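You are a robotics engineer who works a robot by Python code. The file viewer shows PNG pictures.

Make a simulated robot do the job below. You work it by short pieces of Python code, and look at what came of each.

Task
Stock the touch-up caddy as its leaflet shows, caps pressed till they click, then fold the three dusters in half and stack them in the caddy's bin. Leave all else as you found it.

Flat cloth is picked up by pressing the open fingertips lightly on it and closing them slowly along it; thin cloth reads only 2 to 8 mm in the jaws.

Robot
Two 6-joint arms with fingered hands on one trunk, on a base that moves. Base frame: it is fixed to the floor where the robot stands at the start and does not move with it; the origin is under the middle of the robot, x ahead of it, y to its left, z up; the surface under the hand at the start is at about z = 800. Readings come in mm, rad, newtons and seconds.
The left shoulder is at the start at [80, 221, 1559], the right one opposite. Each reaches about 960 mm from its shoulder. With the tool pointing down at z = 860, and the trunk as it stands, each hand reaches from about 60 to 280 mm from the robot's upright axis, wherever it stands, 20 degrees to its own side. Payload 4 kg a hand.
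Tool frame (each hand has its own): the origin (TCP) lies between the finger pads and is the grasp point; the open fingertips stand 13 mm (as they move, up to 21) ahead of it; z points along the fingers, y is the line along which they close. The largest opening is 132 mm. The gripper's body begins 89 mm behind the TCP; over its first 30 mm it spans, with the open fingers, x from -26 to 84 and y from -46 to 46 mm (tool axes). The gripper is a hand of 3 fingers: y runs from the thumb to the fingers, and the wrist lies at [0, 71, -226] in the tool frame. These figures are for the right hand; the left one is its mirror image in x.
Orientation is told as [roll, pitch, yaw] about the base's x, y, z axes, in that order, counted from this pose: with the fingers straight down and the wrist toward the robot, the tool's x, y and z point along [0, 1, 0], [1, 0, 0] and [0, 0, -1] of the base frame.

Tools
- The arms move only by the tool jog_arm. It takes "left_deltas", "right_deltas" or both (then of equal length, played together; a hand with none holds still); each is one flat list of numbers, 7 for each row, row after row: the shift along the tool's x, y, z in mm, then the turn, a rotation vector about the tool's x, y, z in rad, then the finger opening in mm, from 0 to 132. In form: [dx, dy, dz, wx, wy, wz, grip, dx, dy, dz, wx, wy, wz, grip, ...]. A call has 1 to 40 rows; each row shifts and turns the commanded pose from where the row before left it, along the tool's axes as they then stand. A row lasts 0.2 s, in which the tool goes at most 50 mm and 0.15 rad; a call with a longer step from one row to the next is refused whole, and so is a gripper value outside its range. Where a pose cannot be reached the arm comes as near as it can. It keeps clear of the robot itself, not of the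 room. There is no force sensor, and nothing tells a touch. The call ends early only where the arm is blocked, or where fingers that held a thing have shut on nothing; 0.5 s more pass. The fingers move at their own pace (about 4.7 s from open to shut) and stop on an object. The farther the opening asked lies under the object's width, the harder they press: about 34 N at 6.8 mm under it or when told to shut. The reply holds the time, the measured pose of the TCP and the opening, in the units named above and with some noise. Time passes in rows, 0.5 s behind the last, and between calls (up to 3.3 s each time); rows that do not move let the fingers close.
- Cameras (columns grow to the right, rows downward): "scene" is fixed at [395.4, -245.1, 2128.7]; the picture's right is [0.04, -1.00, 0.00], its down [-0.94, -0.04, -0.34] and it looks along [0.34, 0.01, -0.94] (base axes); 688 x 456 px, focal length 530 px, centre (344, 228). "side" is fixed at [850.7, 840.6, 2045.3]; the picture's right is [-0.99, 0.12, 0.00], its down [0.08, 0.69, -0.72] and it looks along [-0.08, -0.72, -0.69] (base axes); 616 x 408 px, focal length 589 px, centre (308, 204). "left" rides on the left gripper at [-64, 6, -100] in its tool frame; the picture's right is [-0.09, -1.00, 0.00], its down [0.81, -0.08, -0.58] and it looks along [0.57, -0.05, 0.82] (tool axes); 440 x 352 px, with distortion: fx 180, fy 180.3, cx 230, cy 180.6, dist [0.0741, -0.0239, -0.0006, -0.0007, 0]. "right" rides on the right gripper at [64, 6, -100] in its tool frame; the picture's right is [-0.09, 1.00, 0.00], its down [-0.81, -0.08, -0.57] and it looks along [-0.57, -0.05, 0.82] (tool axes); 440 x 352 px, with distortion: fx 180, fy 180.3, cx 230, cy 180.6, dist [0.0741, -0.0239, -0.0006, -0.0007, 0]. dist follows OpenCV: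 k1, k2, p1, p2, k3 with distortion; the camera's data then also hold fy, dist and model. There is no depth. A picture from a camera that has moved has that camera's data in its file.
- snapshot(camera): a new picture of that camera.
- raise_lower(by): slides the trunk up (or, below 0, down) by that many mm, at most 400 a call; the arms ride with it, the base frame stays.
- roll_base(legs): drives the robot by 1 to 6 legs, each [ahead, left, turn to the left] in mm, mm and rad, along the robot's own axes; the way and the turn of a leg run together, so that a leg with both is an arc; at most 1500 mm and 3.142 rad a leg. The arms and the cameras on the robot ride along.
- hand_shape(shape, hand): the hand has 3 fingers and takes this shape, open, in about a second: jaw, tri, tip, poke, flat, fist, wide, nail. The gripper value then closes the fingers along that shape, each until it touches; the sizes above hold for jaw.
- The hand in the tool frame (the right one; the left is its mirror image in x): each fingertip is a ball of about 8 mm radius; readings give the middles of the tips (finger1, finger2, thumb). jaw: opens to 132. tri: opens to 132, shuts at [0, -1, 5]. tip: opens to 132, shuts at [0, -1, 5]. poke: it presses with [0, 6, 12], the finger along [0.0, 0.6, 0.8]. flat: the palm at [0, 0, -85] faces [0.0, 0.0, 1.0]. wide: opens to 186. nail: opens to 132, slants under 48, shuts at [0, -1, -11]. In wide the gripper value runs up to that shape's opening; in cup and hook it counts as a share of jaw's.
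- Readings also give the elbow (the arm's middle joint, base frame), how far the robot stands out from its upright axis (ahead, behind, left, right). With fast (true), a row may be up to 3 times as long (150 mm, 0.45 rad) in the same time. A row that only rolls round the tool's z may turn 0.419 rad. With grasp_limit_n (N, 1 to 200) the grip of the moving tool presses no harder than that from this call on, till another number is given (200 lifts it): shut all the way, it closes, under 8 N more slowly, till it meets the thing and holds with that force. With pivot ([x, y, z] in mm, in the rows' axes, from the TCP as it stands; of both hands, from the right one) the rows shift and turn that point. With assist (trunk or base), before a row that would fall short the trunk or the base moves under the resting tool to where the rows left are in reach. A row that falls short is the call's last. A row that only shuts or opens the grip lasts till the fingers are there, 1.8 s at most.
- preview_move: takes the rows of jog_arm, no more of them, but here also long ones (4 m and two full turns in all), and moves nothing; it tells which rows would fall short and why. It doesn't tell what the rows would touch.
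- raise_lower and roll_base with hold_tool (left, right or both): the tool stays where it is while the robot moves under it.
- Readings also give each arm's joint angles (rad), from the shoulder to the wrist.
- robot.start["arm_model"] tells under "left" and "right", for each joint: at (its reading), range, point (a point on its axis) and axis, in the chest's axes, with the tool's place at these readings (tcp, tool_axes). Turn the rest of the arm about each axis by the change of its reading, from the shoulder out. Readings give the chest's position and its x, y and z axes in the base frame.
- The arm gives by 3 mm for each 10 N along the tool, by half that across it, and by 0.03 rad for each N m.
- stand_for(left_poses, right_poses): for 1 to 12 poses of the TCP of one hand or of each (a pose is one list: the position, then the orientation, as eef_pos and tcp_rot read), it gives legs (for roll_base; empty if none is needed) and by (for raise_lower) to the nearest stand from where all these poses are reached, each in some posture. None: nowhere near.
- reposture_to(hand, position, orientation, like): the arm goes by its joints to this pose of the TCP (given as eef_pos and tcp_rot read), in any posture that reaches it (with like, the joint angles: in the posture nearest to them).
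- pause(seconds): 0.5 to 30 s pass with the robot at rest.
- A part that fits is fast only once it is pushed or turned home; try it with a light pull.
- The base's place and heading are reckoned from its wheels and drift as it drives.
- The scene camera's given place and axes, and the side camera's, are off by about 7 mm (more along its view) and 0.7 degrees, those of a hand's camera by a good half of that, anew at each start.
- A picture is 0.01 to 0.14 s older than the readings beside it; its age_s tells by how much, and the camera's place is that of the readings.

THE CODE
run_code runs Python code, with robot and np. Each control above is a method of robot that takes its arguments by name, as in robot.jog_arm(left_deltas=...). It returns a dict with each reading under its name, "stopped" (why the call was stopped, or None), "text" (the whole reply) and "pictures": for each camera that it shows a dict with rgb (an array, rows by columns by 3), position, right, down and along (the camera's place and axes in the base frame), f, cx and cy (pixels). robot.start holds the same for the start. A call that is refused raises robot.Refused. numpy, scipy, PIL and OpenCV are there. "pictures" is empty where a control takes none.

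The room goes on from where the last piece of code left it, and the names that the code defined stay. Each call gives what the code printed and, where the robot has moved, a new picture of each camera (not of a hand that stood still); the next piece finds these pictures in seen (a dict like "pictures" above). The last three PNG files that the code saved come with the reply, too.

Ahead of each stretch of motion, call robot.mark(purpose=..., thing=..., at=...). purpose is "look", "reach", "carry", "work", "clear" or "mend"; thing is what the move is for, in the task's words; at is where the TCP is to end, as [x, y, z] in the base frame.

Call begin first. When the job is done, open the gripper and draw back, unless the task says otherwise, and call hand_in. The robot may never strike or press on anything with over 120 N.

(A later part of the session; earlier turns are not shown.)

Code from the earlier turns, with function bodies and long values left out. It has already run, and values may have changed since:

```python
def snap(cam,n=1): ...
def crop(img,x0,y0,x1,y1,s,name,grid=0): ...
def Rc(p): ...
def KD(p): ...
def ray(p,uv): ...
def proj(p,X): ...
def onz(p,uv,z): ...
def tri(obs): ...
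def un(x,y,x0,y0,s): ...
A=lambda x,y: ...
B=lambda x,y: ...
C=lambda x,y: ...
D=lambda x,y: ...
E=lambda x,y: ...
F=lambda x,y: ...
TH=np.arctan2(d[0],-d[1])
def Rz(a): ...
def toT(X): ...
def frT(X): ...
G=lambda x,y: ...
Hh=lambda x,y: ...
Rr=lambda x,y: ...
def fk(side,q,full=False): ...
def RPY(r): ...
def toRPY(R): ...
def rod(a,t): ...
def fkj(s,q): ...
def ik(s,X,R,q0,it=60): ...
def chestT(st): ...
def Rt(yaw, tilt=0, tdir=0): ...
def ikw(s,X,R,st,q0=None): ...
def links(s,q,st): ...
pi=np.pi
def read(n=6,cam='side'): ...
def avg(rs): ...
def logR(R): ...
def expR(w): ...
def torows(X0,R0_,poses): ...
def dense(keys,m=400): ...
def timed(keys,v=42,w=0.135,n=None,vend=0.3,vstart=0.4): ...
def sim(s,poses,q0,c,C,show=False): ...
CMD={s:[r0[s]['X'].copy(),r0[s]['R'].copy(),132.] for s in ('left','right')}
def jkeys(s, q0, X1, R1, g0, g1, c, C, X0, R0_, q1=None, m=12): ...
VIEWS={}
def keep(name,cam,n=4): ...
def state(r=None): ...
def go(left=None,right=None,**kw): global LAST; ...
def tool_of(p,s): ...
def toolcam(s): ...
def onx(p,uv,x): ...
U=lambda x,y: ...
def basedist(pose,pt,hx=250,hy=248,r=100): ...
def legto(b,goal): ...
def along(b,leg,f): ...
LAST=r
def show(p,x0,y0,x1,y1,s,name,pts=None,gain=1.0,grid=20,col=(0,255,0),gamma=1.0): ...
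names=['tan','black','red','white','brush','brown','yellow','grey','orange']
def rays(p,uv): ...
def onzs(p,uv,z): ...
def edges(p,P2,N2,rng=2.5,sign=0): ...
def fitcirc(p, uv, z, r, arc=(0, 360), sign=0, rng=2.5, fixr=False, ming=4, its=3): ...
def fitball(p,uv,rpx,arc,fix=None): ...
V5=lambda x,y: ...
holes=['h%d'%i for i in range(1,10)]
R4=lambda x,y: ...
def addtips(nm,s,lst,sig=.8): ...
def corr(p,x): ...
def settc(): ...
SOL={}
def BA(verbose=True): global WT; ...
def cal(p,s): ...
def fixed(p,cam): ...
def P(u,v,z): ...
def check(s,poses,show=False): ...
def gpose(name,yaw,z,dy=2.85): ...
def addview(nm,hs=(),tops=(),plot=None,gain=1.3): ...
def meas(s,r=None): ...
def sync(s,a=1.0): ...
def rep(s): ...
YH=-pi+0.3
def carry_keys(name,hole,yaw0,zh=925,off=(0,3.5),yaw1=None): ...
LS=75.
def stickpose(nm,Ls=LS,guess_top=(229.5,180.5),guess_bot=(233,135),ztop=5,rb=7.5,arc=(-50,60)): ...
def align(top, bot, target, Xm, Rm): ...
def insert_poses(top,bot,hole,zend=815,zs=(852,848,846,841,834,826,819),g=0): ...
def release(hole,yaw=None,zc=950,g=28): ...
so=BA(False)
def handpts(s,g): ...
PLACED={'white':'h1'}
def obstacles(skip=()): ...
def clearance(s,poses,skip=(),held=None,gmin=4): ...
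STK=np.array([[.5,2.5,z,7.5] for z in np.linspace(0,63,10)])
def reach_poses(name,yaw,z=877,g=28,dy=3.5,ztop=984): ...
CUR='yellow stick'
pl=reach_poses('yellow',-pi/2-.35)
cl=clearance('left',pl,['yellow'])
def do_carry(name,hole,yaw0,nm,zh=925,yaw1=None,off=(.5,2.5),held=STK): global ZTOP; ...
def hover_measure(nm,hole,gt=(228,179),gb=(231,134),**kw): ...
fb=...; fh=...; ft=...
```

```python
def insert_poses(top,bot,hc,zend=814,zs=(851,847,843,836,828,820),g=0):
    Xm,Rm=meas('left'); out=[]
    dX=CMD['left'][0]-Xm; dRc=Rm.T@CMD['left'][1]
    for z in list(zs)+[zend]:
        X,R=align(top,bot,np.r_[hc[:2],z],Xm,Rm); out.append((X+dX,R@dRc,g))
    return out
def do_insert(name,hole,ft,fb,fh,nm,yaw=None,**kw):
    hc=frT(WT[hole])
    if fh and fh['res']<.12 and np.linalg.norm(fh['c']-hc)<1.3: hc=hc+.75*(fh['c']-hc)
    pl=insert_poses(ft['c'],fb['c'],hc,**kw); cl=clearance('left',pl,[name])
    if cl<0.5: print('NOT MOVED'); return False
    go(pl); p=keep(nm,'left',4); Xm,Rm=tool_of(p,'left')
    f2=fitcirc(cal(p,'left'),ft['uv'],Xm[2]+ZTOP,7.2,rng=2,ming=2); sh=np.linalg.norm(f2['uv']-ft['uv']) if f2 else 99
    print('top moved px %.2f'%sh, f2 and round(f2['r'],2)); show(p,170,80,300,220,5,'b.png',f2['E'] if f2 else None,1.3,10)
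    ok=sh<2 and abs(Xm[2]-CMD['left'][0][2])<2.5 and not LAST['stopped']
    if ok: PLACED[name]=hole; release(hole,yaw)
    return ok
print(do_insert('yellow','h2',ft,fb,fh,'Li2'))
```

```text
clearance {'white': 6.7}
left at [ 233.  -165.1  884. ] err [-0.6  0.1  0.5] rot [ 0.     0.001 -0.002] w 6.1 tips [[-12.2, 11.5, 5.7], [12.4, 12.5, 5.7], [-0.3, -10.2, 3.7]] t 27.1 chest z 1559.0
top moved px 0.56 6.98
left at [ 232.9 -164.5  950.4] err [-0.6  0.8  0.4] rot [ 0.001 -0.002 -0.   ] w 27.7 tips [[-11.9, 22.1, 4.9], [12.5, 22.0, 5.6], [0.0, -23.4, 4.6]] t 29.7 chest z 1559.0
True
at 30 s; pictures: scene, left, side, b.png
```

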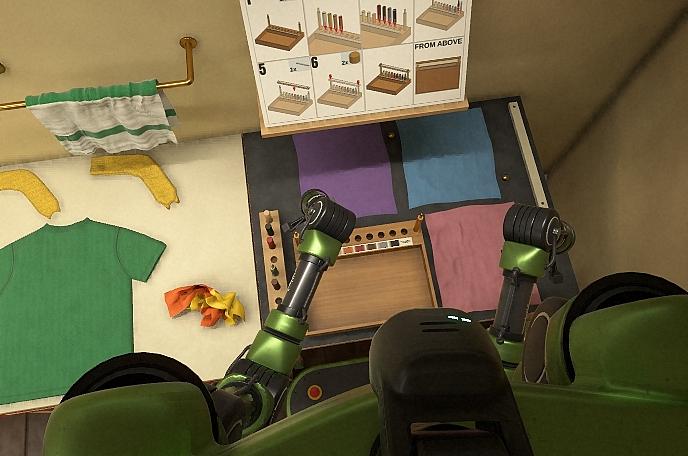

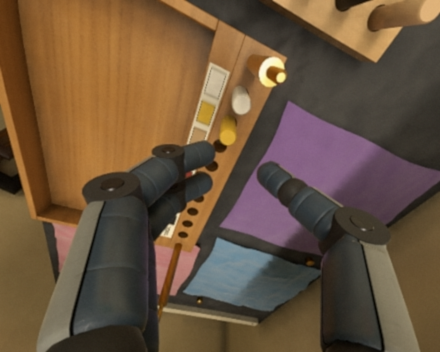

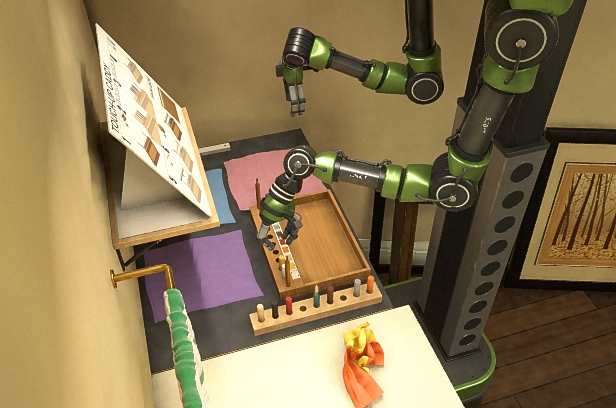

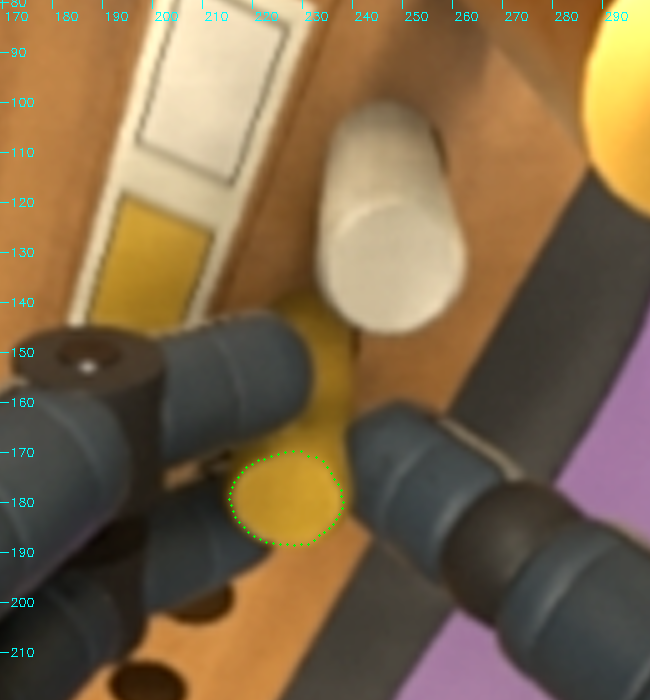

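```python
def fetch(name,hole,yaw=-pi/2-.35,**kw):
    global CUR,ft,fb,fh
    CUR=name+' stick'; i=hole[1]
    pl=reach_poses(name,yaw); check('left',pl); cl=clearance('left',pl,[name])
    if cl<2: print('NOT MOVED'); return
    robot.mark(purpose='reach',thing=CUR,at=list(map(float,pl[-1][0]))); go(pl,grasp_limit_n=12)
    p=keep('Lg'+i,'left',3); show(p,170,80,300,220,5,'b.png',None,1.3,10)
    w=LAST['left_gripper_width']
    if not 2.5<w<9: print('odd grip',w); return
    if do_carry(name,hole,yaw,'Lh'+i): ft,fb,fh=hover_measure('Lh'+i,hole)
fetch('tan','h3')
```

```text
left n 13 err 0.0 maxdq 0.13 qmin [-0.52  0.06  0.97 -0.72 -1.49 -2.2 ] qmax [-0.25  0.35  1.64 -0.55 -1.27 -1.49] elbow zmin 1188 wrist umax 296
clearance {'black': 5.6}
left at [319.1 -32.6 877.4] err [-0.9  1.1  0.4] rot [-0.003  0.006 -0.003] w 6.1 tips [[-11.6, 8.5, 3.5], [12.2, 13.3, 5.6], [0.1, -11.4, 4.3]] t 34.4 chest z 1559.0
left n 11 err 0.0 maxdq 0.14 qmin [-0.61  0.09  1.06 -0.71 -1.48 -2.15] qmax [-0.25  0.33  1.57 -0.57 -1.16 -1.53] elbow zmin 1189 wrist umax 296
clearance {'black': 5.9, 'yellow': 14.4}
left at [ 229.3 -194.5  925.3] err [-1.2  0.7  0.3] rot [ 0.     0.    -0.001] w 6.0 tips [[-11.2, 6.9, 4.0], [12.5, 12.0, 5.6], [-0.1, -10.9, 2.6]] t 37.3 chest z 1559.0
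h7 [-0.26 -0.18  0.  ] r 8.41 res 0.07 n 32
h8 [-0.23 -0.31  0.  ] r 8.46 res 0.05 n 48
h9 [-0.32 -0.35  0.  ] r 8.27 res 0.08 n 48
hole [-0.42  0.12  0.  ] res 0.04 n 48
top [ 1.23  3.95 -4.84] r 7.12 res 0.12 n 44 bot [ 1.39  1.48 70.16] res 0.11 n 48 [232.2 136.6]
bottom - hole [ 0.03  0.18 12.32]
at 37 s; pictures: scene, left, side, b.png, a.png
```

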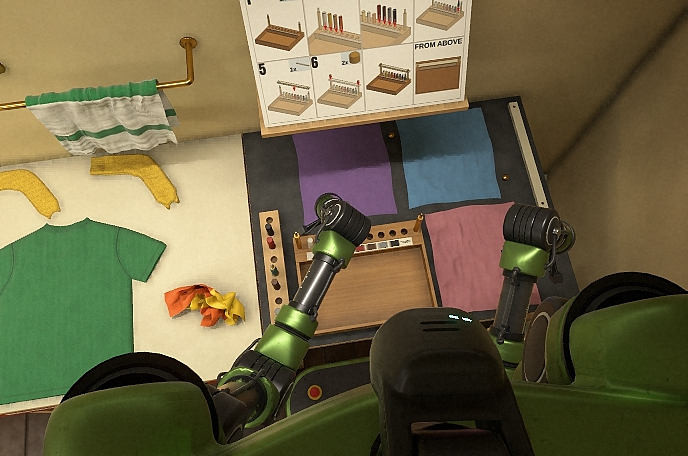

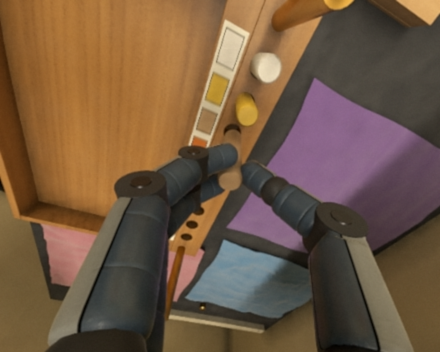

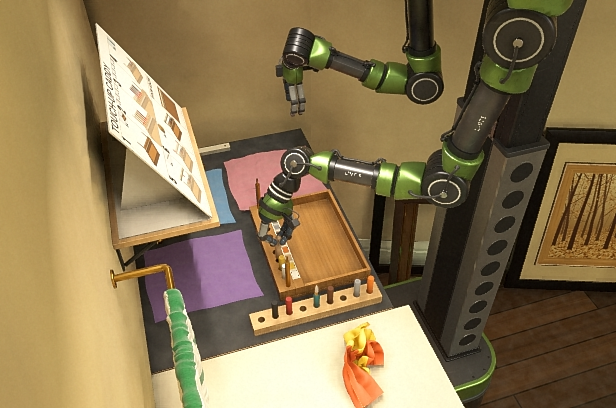

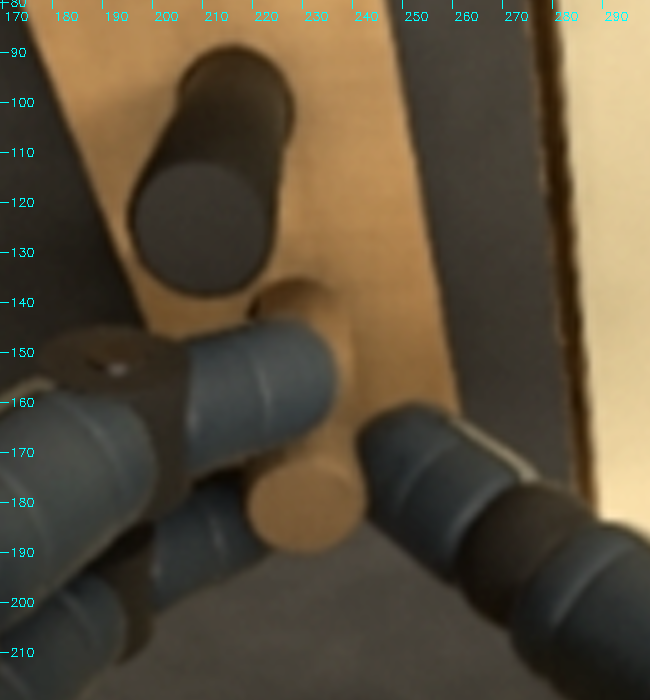

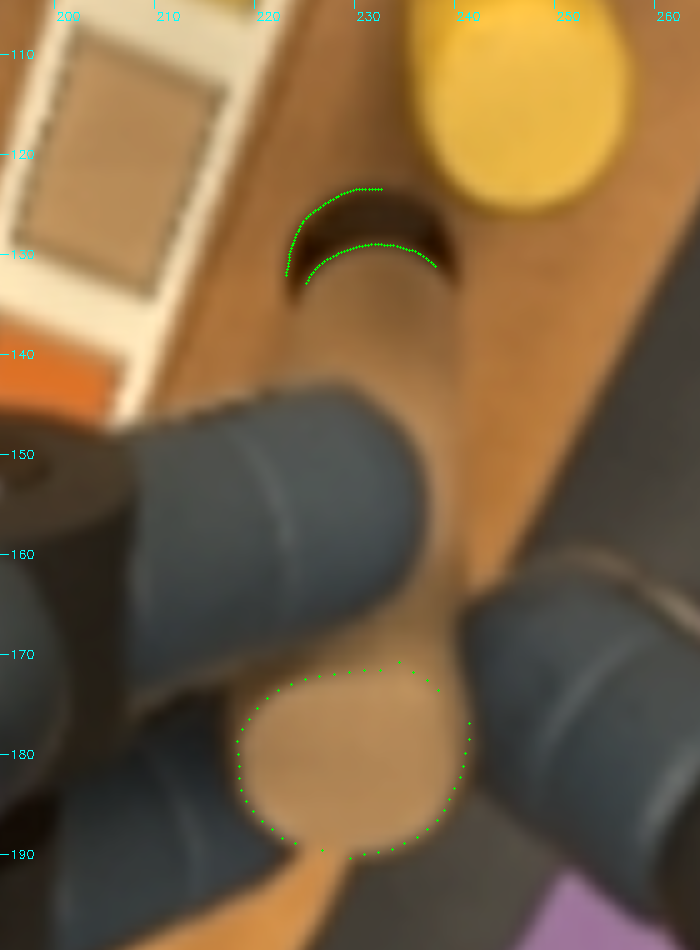

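```python
ok=do_insert('tan','h3',ft,fb,fh,'Li3'); print(ok)
if ok:
    CMD['left'][0]=CMD['left'][0]+Rz(TH)@np.array([-.7,.6,.4])
    fetch('orange','h4')
```

```text
clearance {'yellow': 6.7}
left at [ 231.5 -193.3  884.1] err [-0.9  1.5  0.3] rot [ 0.002  0.003 -0.   ] w 6.0 tips [[-11.2, 6.9, 4.0], [12.5, 12.0, 5.6], [-0.1, -10.9, 2.6]] t 39.3 chest z 1559.0
top moved px 0.21 6.99
left at [ 232.1 -193.3  950.2] err [-0.3  1.5  0.2] rot [-0.001  0.004 -0.   ] w 28.5 tips [[-12.3, 21.4, 5.1], [12.1, 22.3, 4.8], [0.8, -23.3, 3.6]] t 41.6 chest z 1559.0
True
left n 13 err 0.0 maxdq 0.13 qmin [-0.62 -0.42  1.64 -0.7  -1.71 -2.1 ] qmax [-0.57  0.04  2.05 -0.59 -1.3  -1.29] elbow zmin 1182 wrist umax 148
clearance {'grey': 13.4}
left at [ 32.4 -31.2 877.5] err [-0.2  1.2  0.5] rot [ 0.001  0.002 -0.   ] w 6.8 tips [[-11.4, 9.1, 5.1], [13.1, 11.0, 5.1], [0.9, -11.0, 4.1]] t 46.4 chest z 1559.0
left n 12 err 0.0 maxdq 0.11 qmin [-0.7  -0.43  1.41 -0.7  -1.72 -2.08] qmax [-0.57  0.15  2.06 -0.6  -1.18 -1.32] elbow zmin 1182 wrist umax 163
clearance {'tan': 14.6, 'grey': 13.4}
left at [ 230.3 -224.4  925. ] err [-0.1  0.9  0. ] rot [ 0.003 -0.002  0.001] w 6.8 tips [[-11.4, 9.1, 5.1], [13.1, 11.0, 5.1], [0.9, -11.0, 4.1]] t 50.1 chest z 1559.0
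h8 [-0.86 -0.16  0.  ] r 8.90 res 0.03 n 23
h9 [-0.18 -0.41  0.  ] r 8.31 res 0.09 n 48
hole [-0.58  0.09  0.  ] res 0.05 n 48
top [ 0.13  3.11 -4.71] r 7.08 res 0.10 n 48 bot [ 0.89  5.65 70.28] res 0.61 n 40 [227.9 135.5]
bottom - hole [-2.81 -0.26 11.88]
at 50 s; pictures: scene, left, side, b.png, a.png
```

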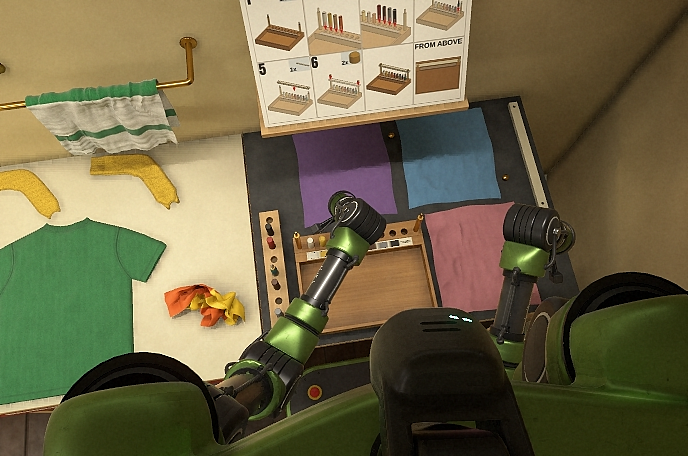

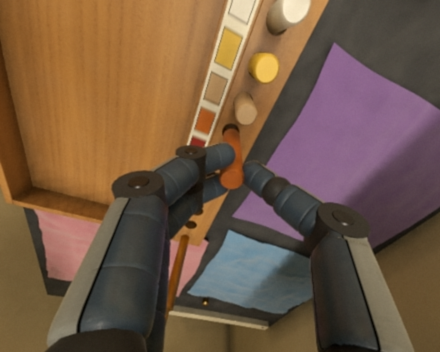

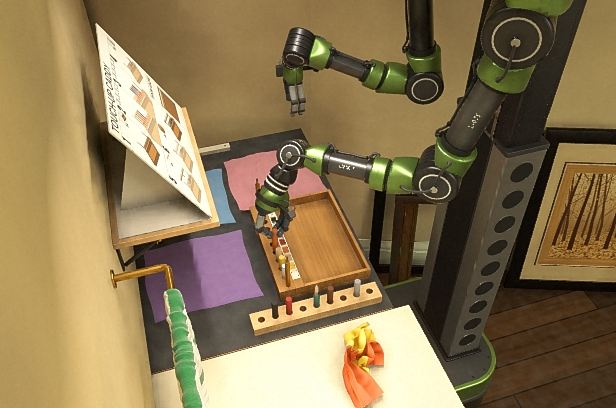

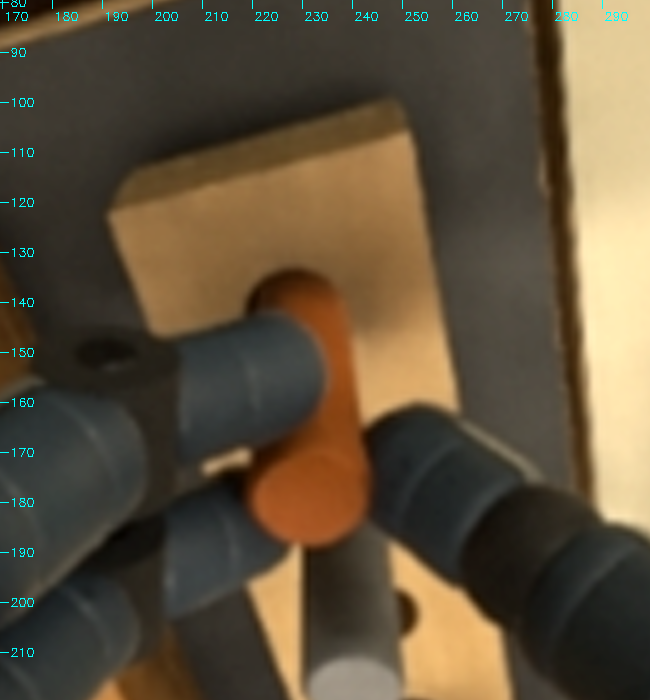

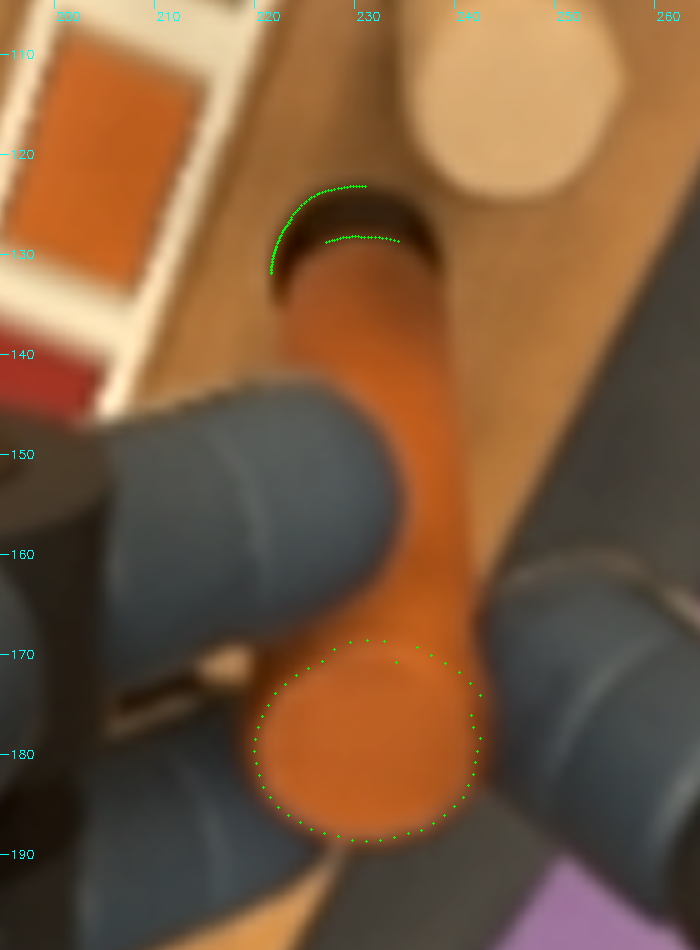

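```python
def stickpose(nm,Ls=LS,guess_top=(229.5,180.5),guess_bot=(233,135),ztop=5,rb=7.5,arc=(-55,60),sign=-1):
    p=VIEWS[nm]; pc=cal(p,'left'); Xm,Rm=tool_of(p,'left')
    ft=fitcirc(pc,guess_top,Xm[2]+ztop,7.2,rng=2.5,ming=2)
    d=toT(pc['position'])-toT(Xm); a=np.degrees(np.arctan2(d[1],d[0])); fb=None
    for dx in (-3,-1.5,0,1.5,3):
        f=fitcirc(pc,np.array(guess_bot)+[dx,0],Xm[2]+ztop-Ls,rb,arc=(a+arc[0],a+arc[1]),fixr=True,ming=1.5,rng=2.5,sign=sign)
        if f and f['n']>36 and (fb is None or f['res']<fb['res']): fb=f
    print('top',(Rm.T@(ft['c']-Xm)).round(2),'r %.2f res %.2f n %d'%(ft['r'],ft['res'],ft['n']))
    if fb: print('bot',(Rm.T@(fb['c']-Xm)).round(2),'res %.2f n %d'%(fb['res'],fb['n']),fb['uv'].round(1))
    return ft,fb
ft,fb,fh=hover_measure('Lh4','h4',gb=(231,135.5))
```

```text
h8 [-0.86 -0.16  0.  ] r 8.90 res 0.03 n 23
h9 [-0.18 -0.41  0.  ] r 8.31 res 0.09 n 48
hole [-0.58  0.09  0.  ] res 0.05 n 48
top [ 0.13  3.11 -4.71] r 7.08 res 0.10 n 48
bot [ 0.89  2.9  70.29] res 0.10 n 48 [230.8 135.7]
bottom - hole [-0.17  0.56 11.88]
at 50 s; pictures: a.png
```

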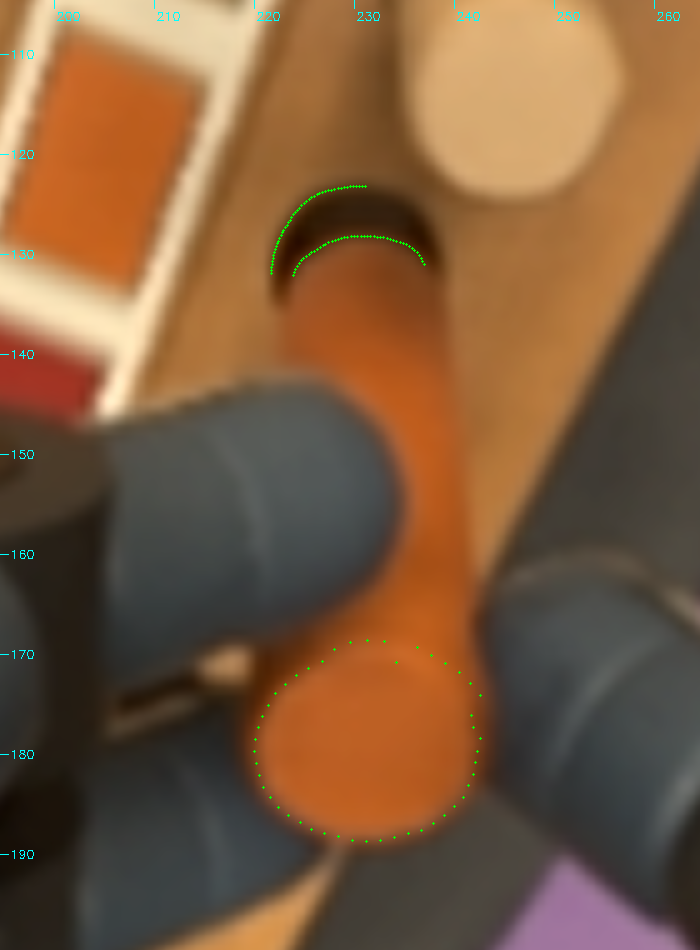

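```python
ok=do_insert('orange','h4',ft,fb,fh,'Li4'); print(ok)
if ok:
    CMD['left'][0]=CMD['left'][0]+Rz(TH)@np.array([-.2,.8,.2])
    fetch('red','h5',-pi/2-.9)
```

```text
clearance {'tan': 8.6}
left at [ 230.9 -226.   884.7] err [0.2 0.1 0.4] rot [-0.003 -0.002  0.001] w 6.8 tips [[-11.4, 9.1, 5.1], [13.1, 11.0, 5.1], [0.9, -11.0, 4.1]] t 51.8 chest z 1559.0
top moved px 0.09 7.0
left at [ 230.  -225.   950.4] err [-0.6  1.1  0.4] rot [0.003 0.006 0.001] w 28.3 tips [[-11.7, 22.1, 4.8], [12.0, 22.7, 5.7], [0.0, -23.7, 4.3]] t 54.0 chest z 1559.0
True
left n 11 err 0.0 maxdq 0.10 qmin [-0.62  0.01  1.4  -0.63 -1.34 -2.18] qmax [-0.26  0.11  1.72 -0.56 -1.07 -2.  ] elbow zmin 1185 wrist umax 195
clearance {'pinL': 11.7, 'black': 5.9}
left at [249.9 -34.7 876.9] err [-0.1  0.1 -0.1] rot [-0.004  0.002 -0.003] w 5.3 tips [[-11.8, 9.4, 4.6], [11.8, 8.7, 6.0], [0.4, -13.1, 3.9]] t 58.0 chest z 1559.0
left n 11 err 0.0 maxdq 0.11 qmin [-0.72  0.01  1.34 -0.63 -1.34 -2.19] qmax [-0.26  0.2   1.67 -0.56 -1.11 -1.99] elbow zmin 1185 wrist umax 209
clearance {'black': 7.4, 'orange': 14.2}
left at [ 230.1 -255.4  924.5] err [-0.1 -0.2 -0.5] rot [0.002 0.005 0.003] w 5.9 tips [[-11.8, 9.4, 4.6], [11.8, 8.7, 6.0], [0.3, -11.5, 1.7]] t 60.7 chest z 1559.0
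h9 [-1.64  0.28  0.  ] r 9.75 res 0.12 n 17
hole [-0.54  0.02  0.  ] res 0.03 n 48
top [-0.95  5.31 -4.93] r 7.35 res 0.54 n 28
Traceback (most recent call last):
  File "code38", line 5, in <module>
    fetch('red','h5',-pi/2-.9)
    ~~~~~^^^^^^^^^^^^^^^^^^^^^
  File "code35", line 11, in fetch
    if do_carry(name,hole,yaw,'Lh'+i): ft,fb,fh=hover_measure('Lh'+i,hole)
                                                ~~~~~~~~~~~~~^^^^^^^^^^^^^
  File "code33", line 15, in hover_measure
    ft,fb=stickpose(nm,guess_top=gt,guess_bot=gb,ztop=ZTOP,**kw); print('bottom - hole',(toT(fb['c'])-WT[hole]).round(2))
                                                                                             ~~^^^^^
TypeError: 'NoneType' object is not subscriptable
at 61 s; pictures: scene, left, side, b.png
```

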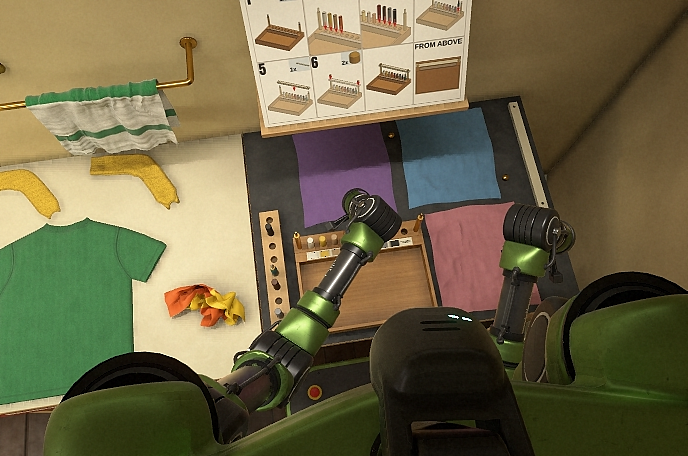

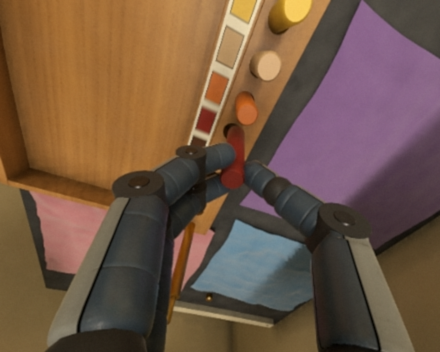

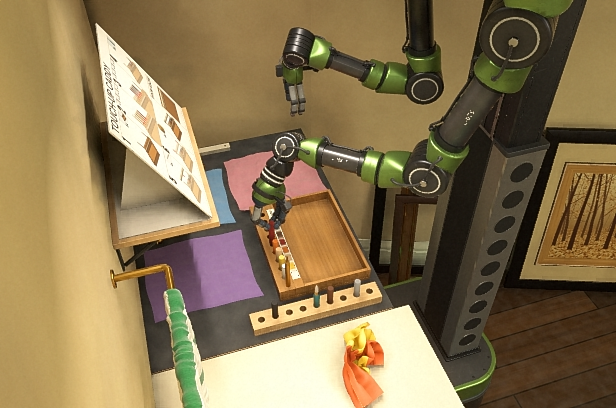

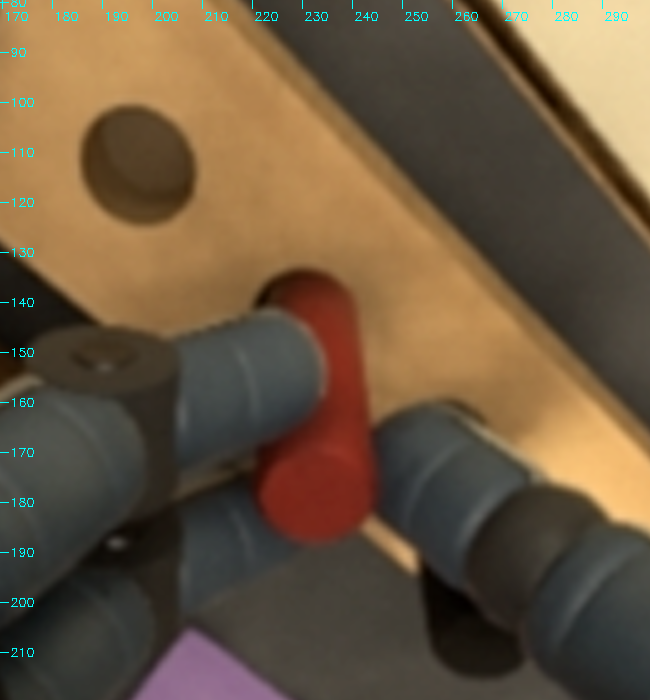

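```python
p=keep('Lh5','left',14); show(p,205,110,260,195,12,'a.png',None,1.5,5,gamma=.7)
q=keep('sd','side',8); show(q,250,205,300,265,14,'b.png',proj(fixed(q,'side'),frT(WT['h5'])),1,10);
```

```text
at 61 s; pictures: a.png, b.png
```

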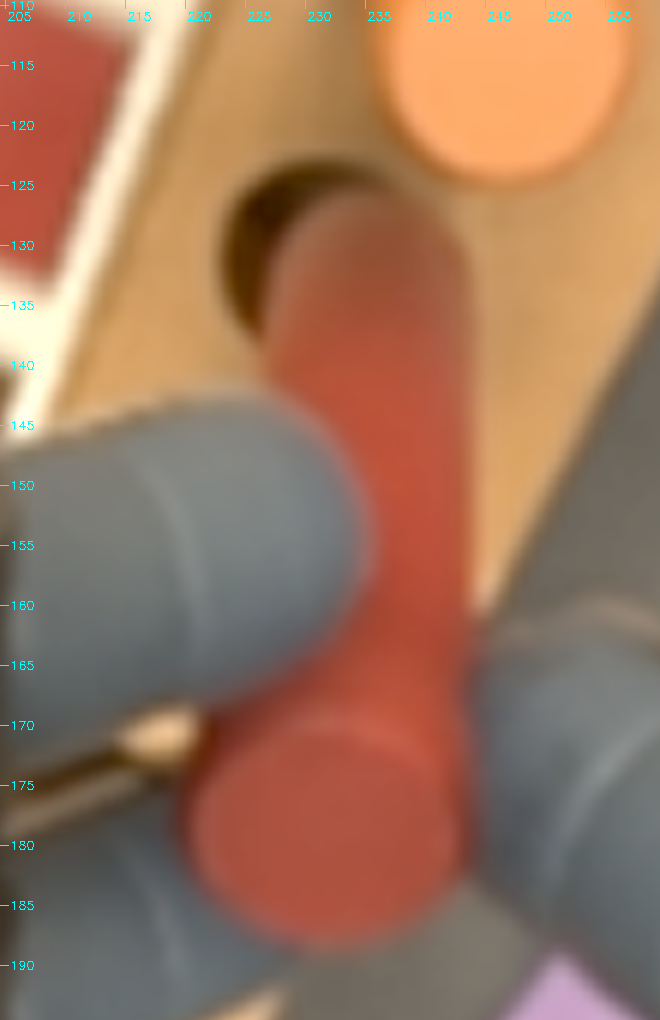

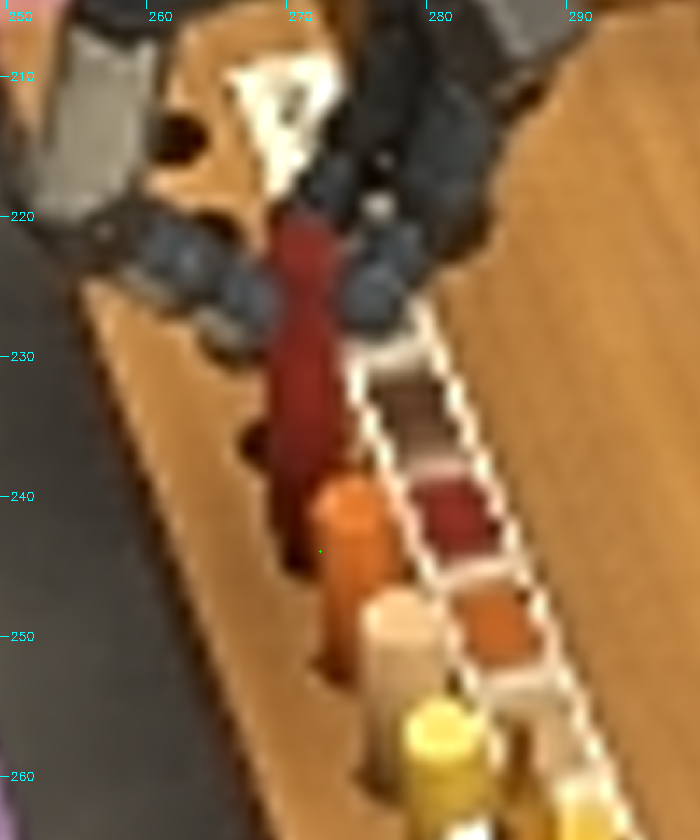

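```python
p=VIEWS['Lh5']; pc=cal(p,'left'); Xm,Rm=tool_of(p,'left'); d=toT(pc['position'])-toT(Xm); a=np.degrees(np.arctan2(d[1],d[0]))
ft=fitcirc(pc,(231.7,178.5),Xm[2]+ZTOP,7.1,rng=1.2,ming=2)
fb=fitcirc(pc,(235.2,133.2),Xm[2]+ZTOP-LS,7.5,arc=(a-100,a+90),fixr=True,rng=1.2,ming=2)
fh=fitcirc(pc,proj(pc,frT(WT['h5'])),WT['h5'][2],8.5,arc=(a+5,a+110),sign=1,fixr=True,rng=1.2)
print(Rm.T@(ft['c']-Xm),ft['r'],ft['res'],Rm.T@(fb['c']-Xm),fb['res'],fb['uv'],toT(fb['c'])-WT['h5'],toT(fh['c'])-WT['h5'],fh['res'])
ring=lambda c,r,n=40:c+r*np.c_[np.cos(np.linspace(0,2*pi,n)),np.sin(np.linspace(0,2*pi,n)),np.zeros(n)]
show(p,205,110,260,195,12,'a.png',np.vstack([ft['E'],proj(pc,ring(fb['c'],7.5)),fh['E']]),1.5,5,gamma=.7);
```

```text
[-0.864  2.441 -4.941] 7.323556534132787 0.1928410186236389 [-2.645 -1.286 70.051] 0.18499527450177908 [235.472 132.898] [ 2.267  4.015 11.632] [-0.564 -0.038  0.   ] 0.03371385473018241
at 61 s; pictures: a.png
```

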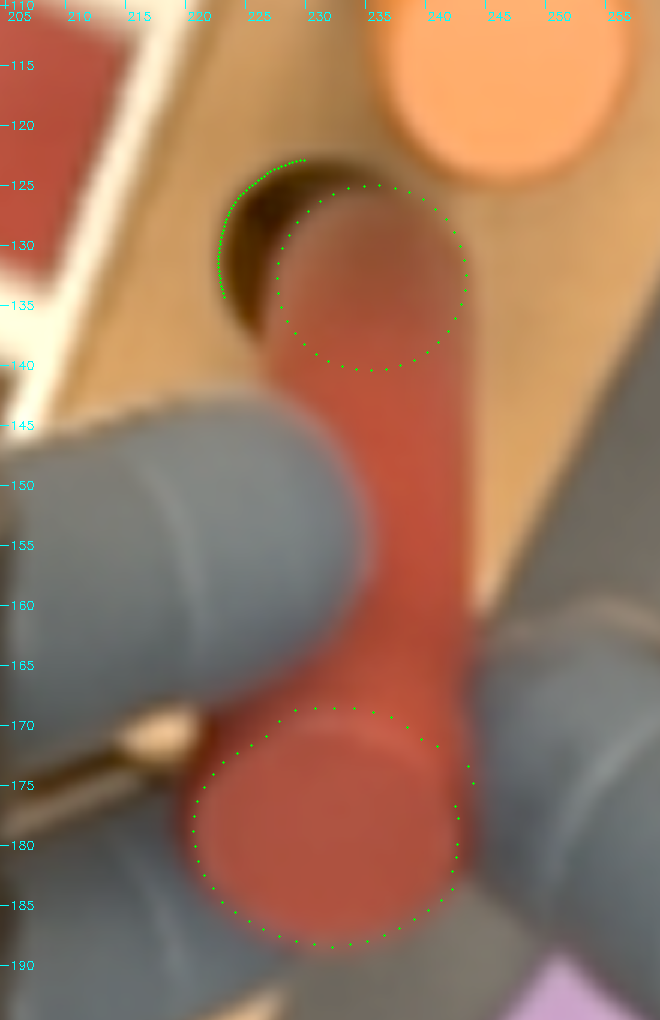

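```python
fb['c']=onz(pc,(235.25,133.0),fb['c'][2])
def hover_measure(nm,hole,gt=(230,179),gb=(232,135),Ls=LS,rb=7.5):
    p=VIEWS[nm]; pc=cal(p,'left'); Xm,Rm=tool_of(p,'left'); d=toT(pc['position'])-toT(Xm); a=np.degrees(np.arctan2(d[1],d[0]))
    fh=fitcirc(pc,proj(pc,frT(WT[hole])),WT[hole][2],8.5,arc=(a-10,a+90),sign=1,fixr=True,rng=1.5); Es=[]
    if fh: print('hole',(toT(fh['c'])-WT[hole]).round(2),'res %.2f n %d'%(fh['res'],fh['n'])); Es.append(fh['E'])
    def best(cands,key):
        c=[f for f in cands if f and f['n']>=30]
        return min(c,key=key) if c else None
    ft=best([fitcirc(pc,np.array(gt)+[dx,dy],Xm[2]+ZTOP,7.15,rng=1.5,ming=1.5) for dx in(-2,0,2) for dy in(-1,1)],lambda f:f['res']+abs(f['r']-7.1)*.3+(48-f['n'])*.01)
    fb=best([fitcirc(pc,np.array(gb)+[dx,dy],Xm[2]+ZTOP-Ls,rb,arc=(a-60,a+65),fixr=True,ming=1,rng=1.5,sign=-1) for dx in(-3,-1.5,0,1.5,3) for dy in(-2,0,2)],lambda f:f['res']+(48-f['n'])*.01)
    for k,f in(('top',ft),('bot',fb)):
        if f: print(k,(Rm.T@(f['c']-Xm)).round(2),'r %.2f res %.2f n %d'%(f['r'],f['res'],f['n']),f['uv'].round(1),'to hole',(toT(f['c'])-WT[hole]).round(2)); Es.append(proj(pc,ring(f['c'],f['r'])))
    show(p,205,110,260,195,12,'a.png',np.vstack(Es),1.5,5,gamma=.7)
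    return ft,fb,fh
ok=do_insert('red','h5',ft,fb,fh,'Li5',zs=(852,849,846,843,836,828,820)); print(ok)
if ok: fetch('brown','h6')
```

```text
clearance {'orange': 9.3}
left at [ 229.6 -256.2  884.7] err [-0.5  0.3  0.1] rot [ 0.     0.007 -0.002] w 5.9 tips [[-11.8, 9.4, 4.6], [11.8, 8.7, 6.0], [0.3, -11.5, 1.7]] t 62.7 chest z 1559.0
top moved px 0.88 6.96
left at [ 229.1 -256.5  949.3] err [-0.9 -0.1 -0.7] rot [ 0.001 -0.002 -0.002] w 29.6 tips [[-12.2, 22.4, 5.0], [12.0, 23.1, 5.1], [0.0, -22.5, 4.3]] t 64.8 chest z 1559.0
True
left n 13 err 0.0 maxdq 0.10 qmin [-0.7  -0.17  1.49 -0.7  -1.68 -2.  ] qmax [-0.39  0.15  1.87 -0.62 -1.33 -1.46] elbow zmin 1182 wrist umax 156
clearance {'brush': 12.9}
left at [140.5 -32.4 877. ] err [-0.   0.4  0. ] rot [-0.001  0.003 -0.002] w 9.1 tips [[-12.2, 8.5, 4.6], [11.5, 13.7, 4.8], [0.1, -11.4, 3.4]] t 69.2 chest z 1559.0
odd grip 9.1
at 69 s; pictures: scene, left, side, b.png
```

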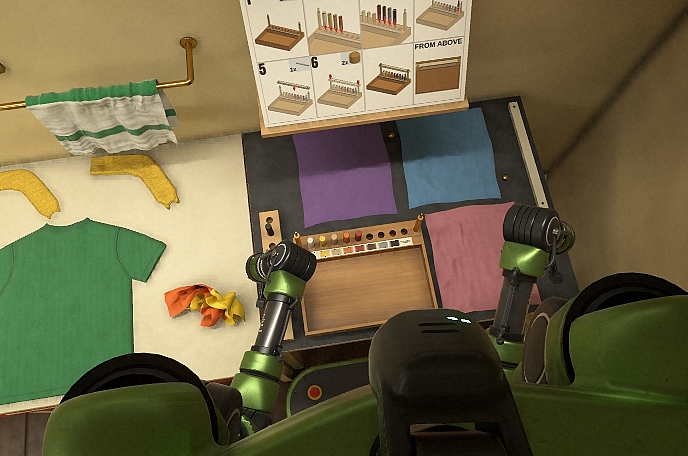

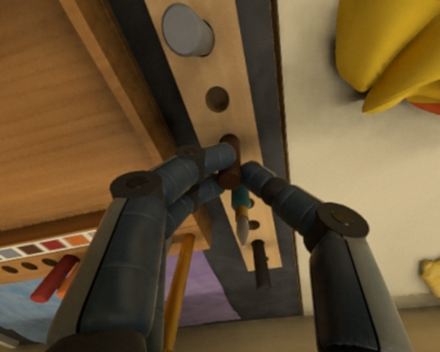

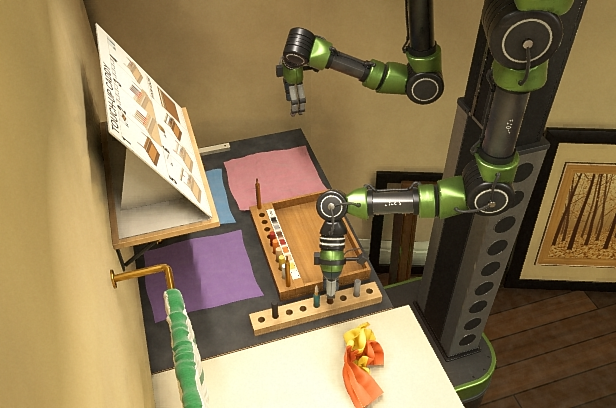

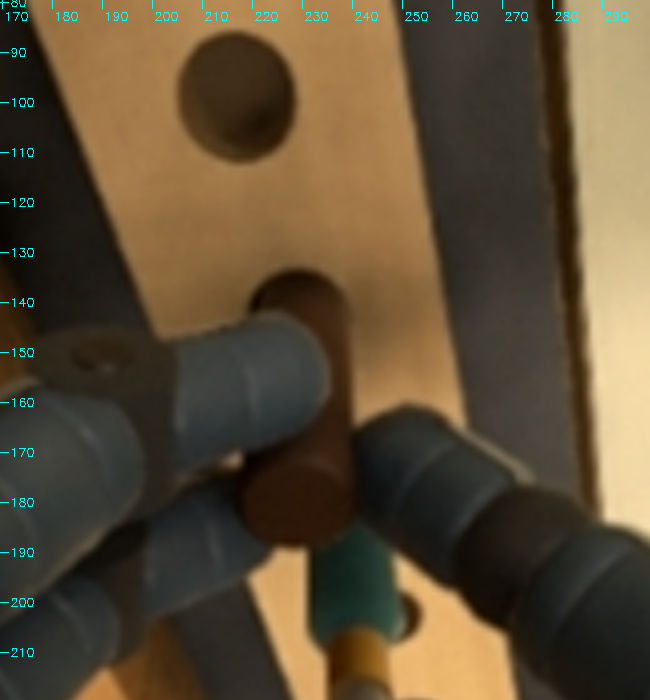

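```python
if do_carry('brown','h6',-pi/2-.35,'Lh6',off=(.5,2.0)):
    keep('Lh6','left',16); ft,fb,fh=hover_measure('Lh6','h6')
```

```text
left n 12 err 0.0 maxdq 0.11 qmin [-0.78 -0.18  1.26 -0.7  -1.65 -1.98] qmax [-0.39  0.26  1.87 -0.63 -1.21 -1.49] elbow zmin 1183 wrist umax 162
clearance {'red': 14.5, 'brush': 12.9}
left at [ 228.8 -285.9  924.9] err [-0.8 -0.6 -0.1] rot [0.001 0.006 0.005] w 8.6 tips [[-12.2, 8.5, 4.6], [11.5, 13.7, 4.8], [0.1, -11.4, 3.4]] t 72.2 chest z 1559.0
hole [-0.81 -0.34  0.  ] res 0.03 n 48
top [ 0.52  3.94 -4.94] r 7.36 res 0.13 n 45 [229.9 180.2] to hole [-2.64 -1.23 87.04]
bot [ 0.6   1.72 70.05] r 7.50 res 0.18 n 48 [232.1 135.6] to hole [-0.93 -0.54 12.04]
at 72 s; pictures: scene, left, side, a.png
```

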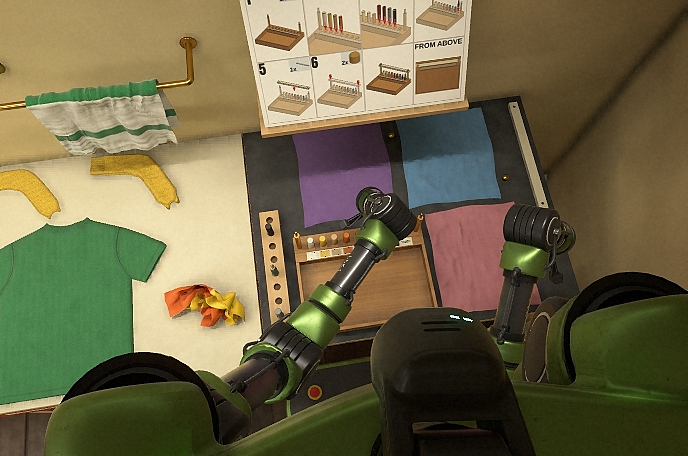

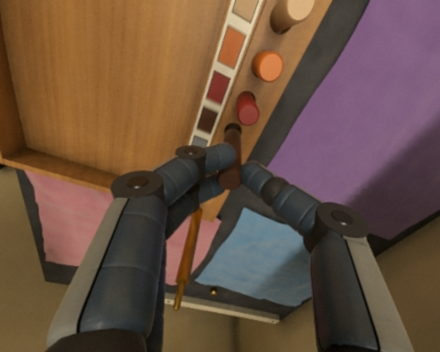

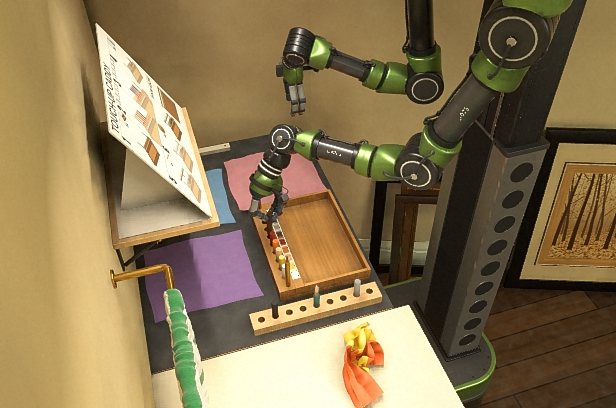

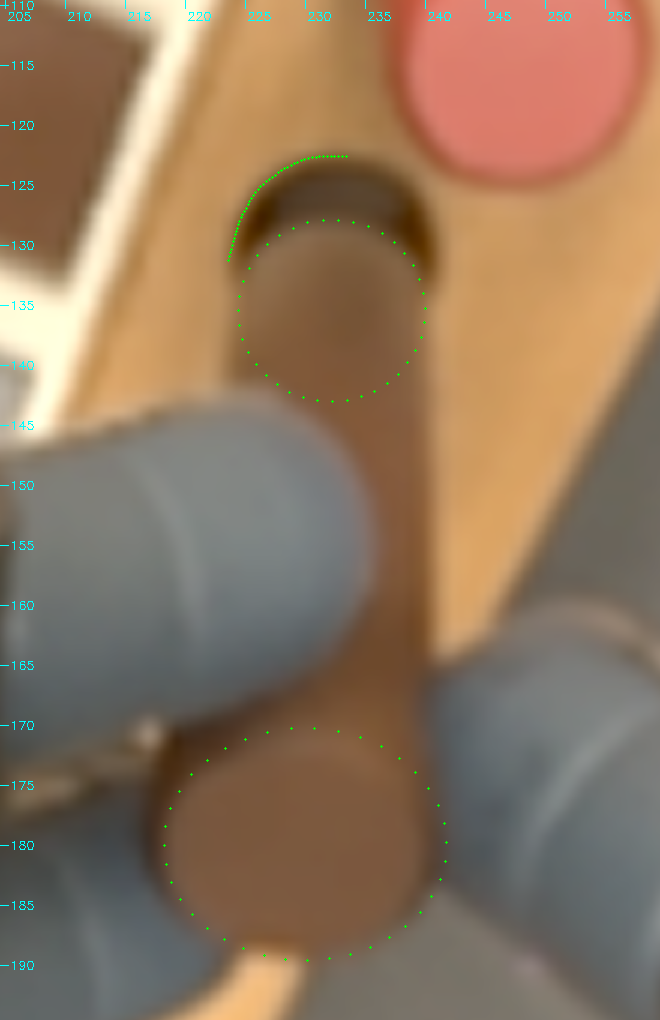

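```python
def fetch(name,hole,yaw=-pi/2-.35,**kw):
    global CUR,ft,fb,fh
    CUR=name+' stick'; i=hole[1]
    pl=reach_poses(name,yaw); check('left',pl); cl=clearance('left',pl,[name])
    if cl<2: print('NOT MOVED'); return
    robot.mark(purpose='reach',thing=CUR,at=list(map(float,pl[-1][0]))); go(pl,grasp_limit_n=12)
    p=keep('Lg'+i,'left',3); show(p,170,80,300,220,5,'b.png',None,1.3,10)
    w=LAST['left_gripper_width']
    if not 2.5<w<11: print('odd grip',w); return
    if do_carry(name,hole,yaw,'Lh'+i,off=(.3,2.0)): keep('Lh'+i,'left',14); ft,fb,fh=hover_measure('Lh'+i,hole)
pc=cal(VIEWS['Lh6'],'left'); ft['c']=onz(pc,(229.1,179.9),ft['c'][2])
ok=do_insert('brown','h6',ft,fb,fh,'Li6'); print(ok)
if ok: fetch('grey','h7')
```

```text
clearance {'red': 6.4}
left at [ 232.1 -284.5  883.9] err [ 0.  -0.1 -0.1] rot [ 0.004 -0.001 -0.004] w 8.8 tips [[-12.2, 8.5, 4.6], [11.9, 12.5, 3.9], [0.1, -11.4, 3.4]] t 74.1 chest z 1559.0
top moved px 0.17 7.21
left at [ 231.4 -284.   949.4] err [-0.7  0.4 -0.6] rot [ 0.002  0.001 -0.004] w 27.4 tips [[-12.1, 21.7, 5.2], [11.9, 22.2, 6.0], [-0.2, -22.8, 3.9]] t 76.3 chest z 1559.0
True
left n 13 err 0.0 maxdq 0.13 qmin [-0.75 -0.34  1.44 -0.71 -1.74 -1.95] qmax [-0.49  0.19  2.01 -0.64 -1.35 -1.37] elbow zmin 1183 wrist umax 151
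clearance {}
left at [ 67.9 -31.8 877.2] err [-0.6  0.7  0.2] rot [-0.003  0.004 -0.002] w 5.5 tips [[-11.8, 10.1, 4.6], [12.9, 10.5, 5.7], [0.1, -11.9, 3.9]] t 80.3 chest z 1559.0
left n 13 err 0.0 maxdq 0.13 qmin [-0.84 -0.35  1.16 -0.7  -1.71 -1.92] qmax [-0.5   0.32  2.01 -0.65 -1.22 -1.4 ] elbow zmin 1182 wrist umax 162
clearance {'brown': 15.0}
left at [ 228.8 -315.7  924.4] err [-0.7 -0.2 -0.6] rot [ 0.001  0.002 -0.006] w 4.2 tips [[-11.8, 10.1, 4.6], [12.9, 10.5, 5.7], [0.1, -11.9, 3.9]] t 83.5 chest z 1559.0
hole [-0.81 -0.42  0.  ] res 0.14 n 48
top [-0.1   3.46 -4.84] r 6.92 res 0.13 n 44 [230.4 179.4] to hole [-2.16 -0.25 86.43]
bot [-1.51  1.87 70.16] r 7.50 res 0.04 n 48 [232.  133.5] to hole [-1.24  1.66 11.43]
at 83 s; pictures: scene, left, side, b.png, a.png
```

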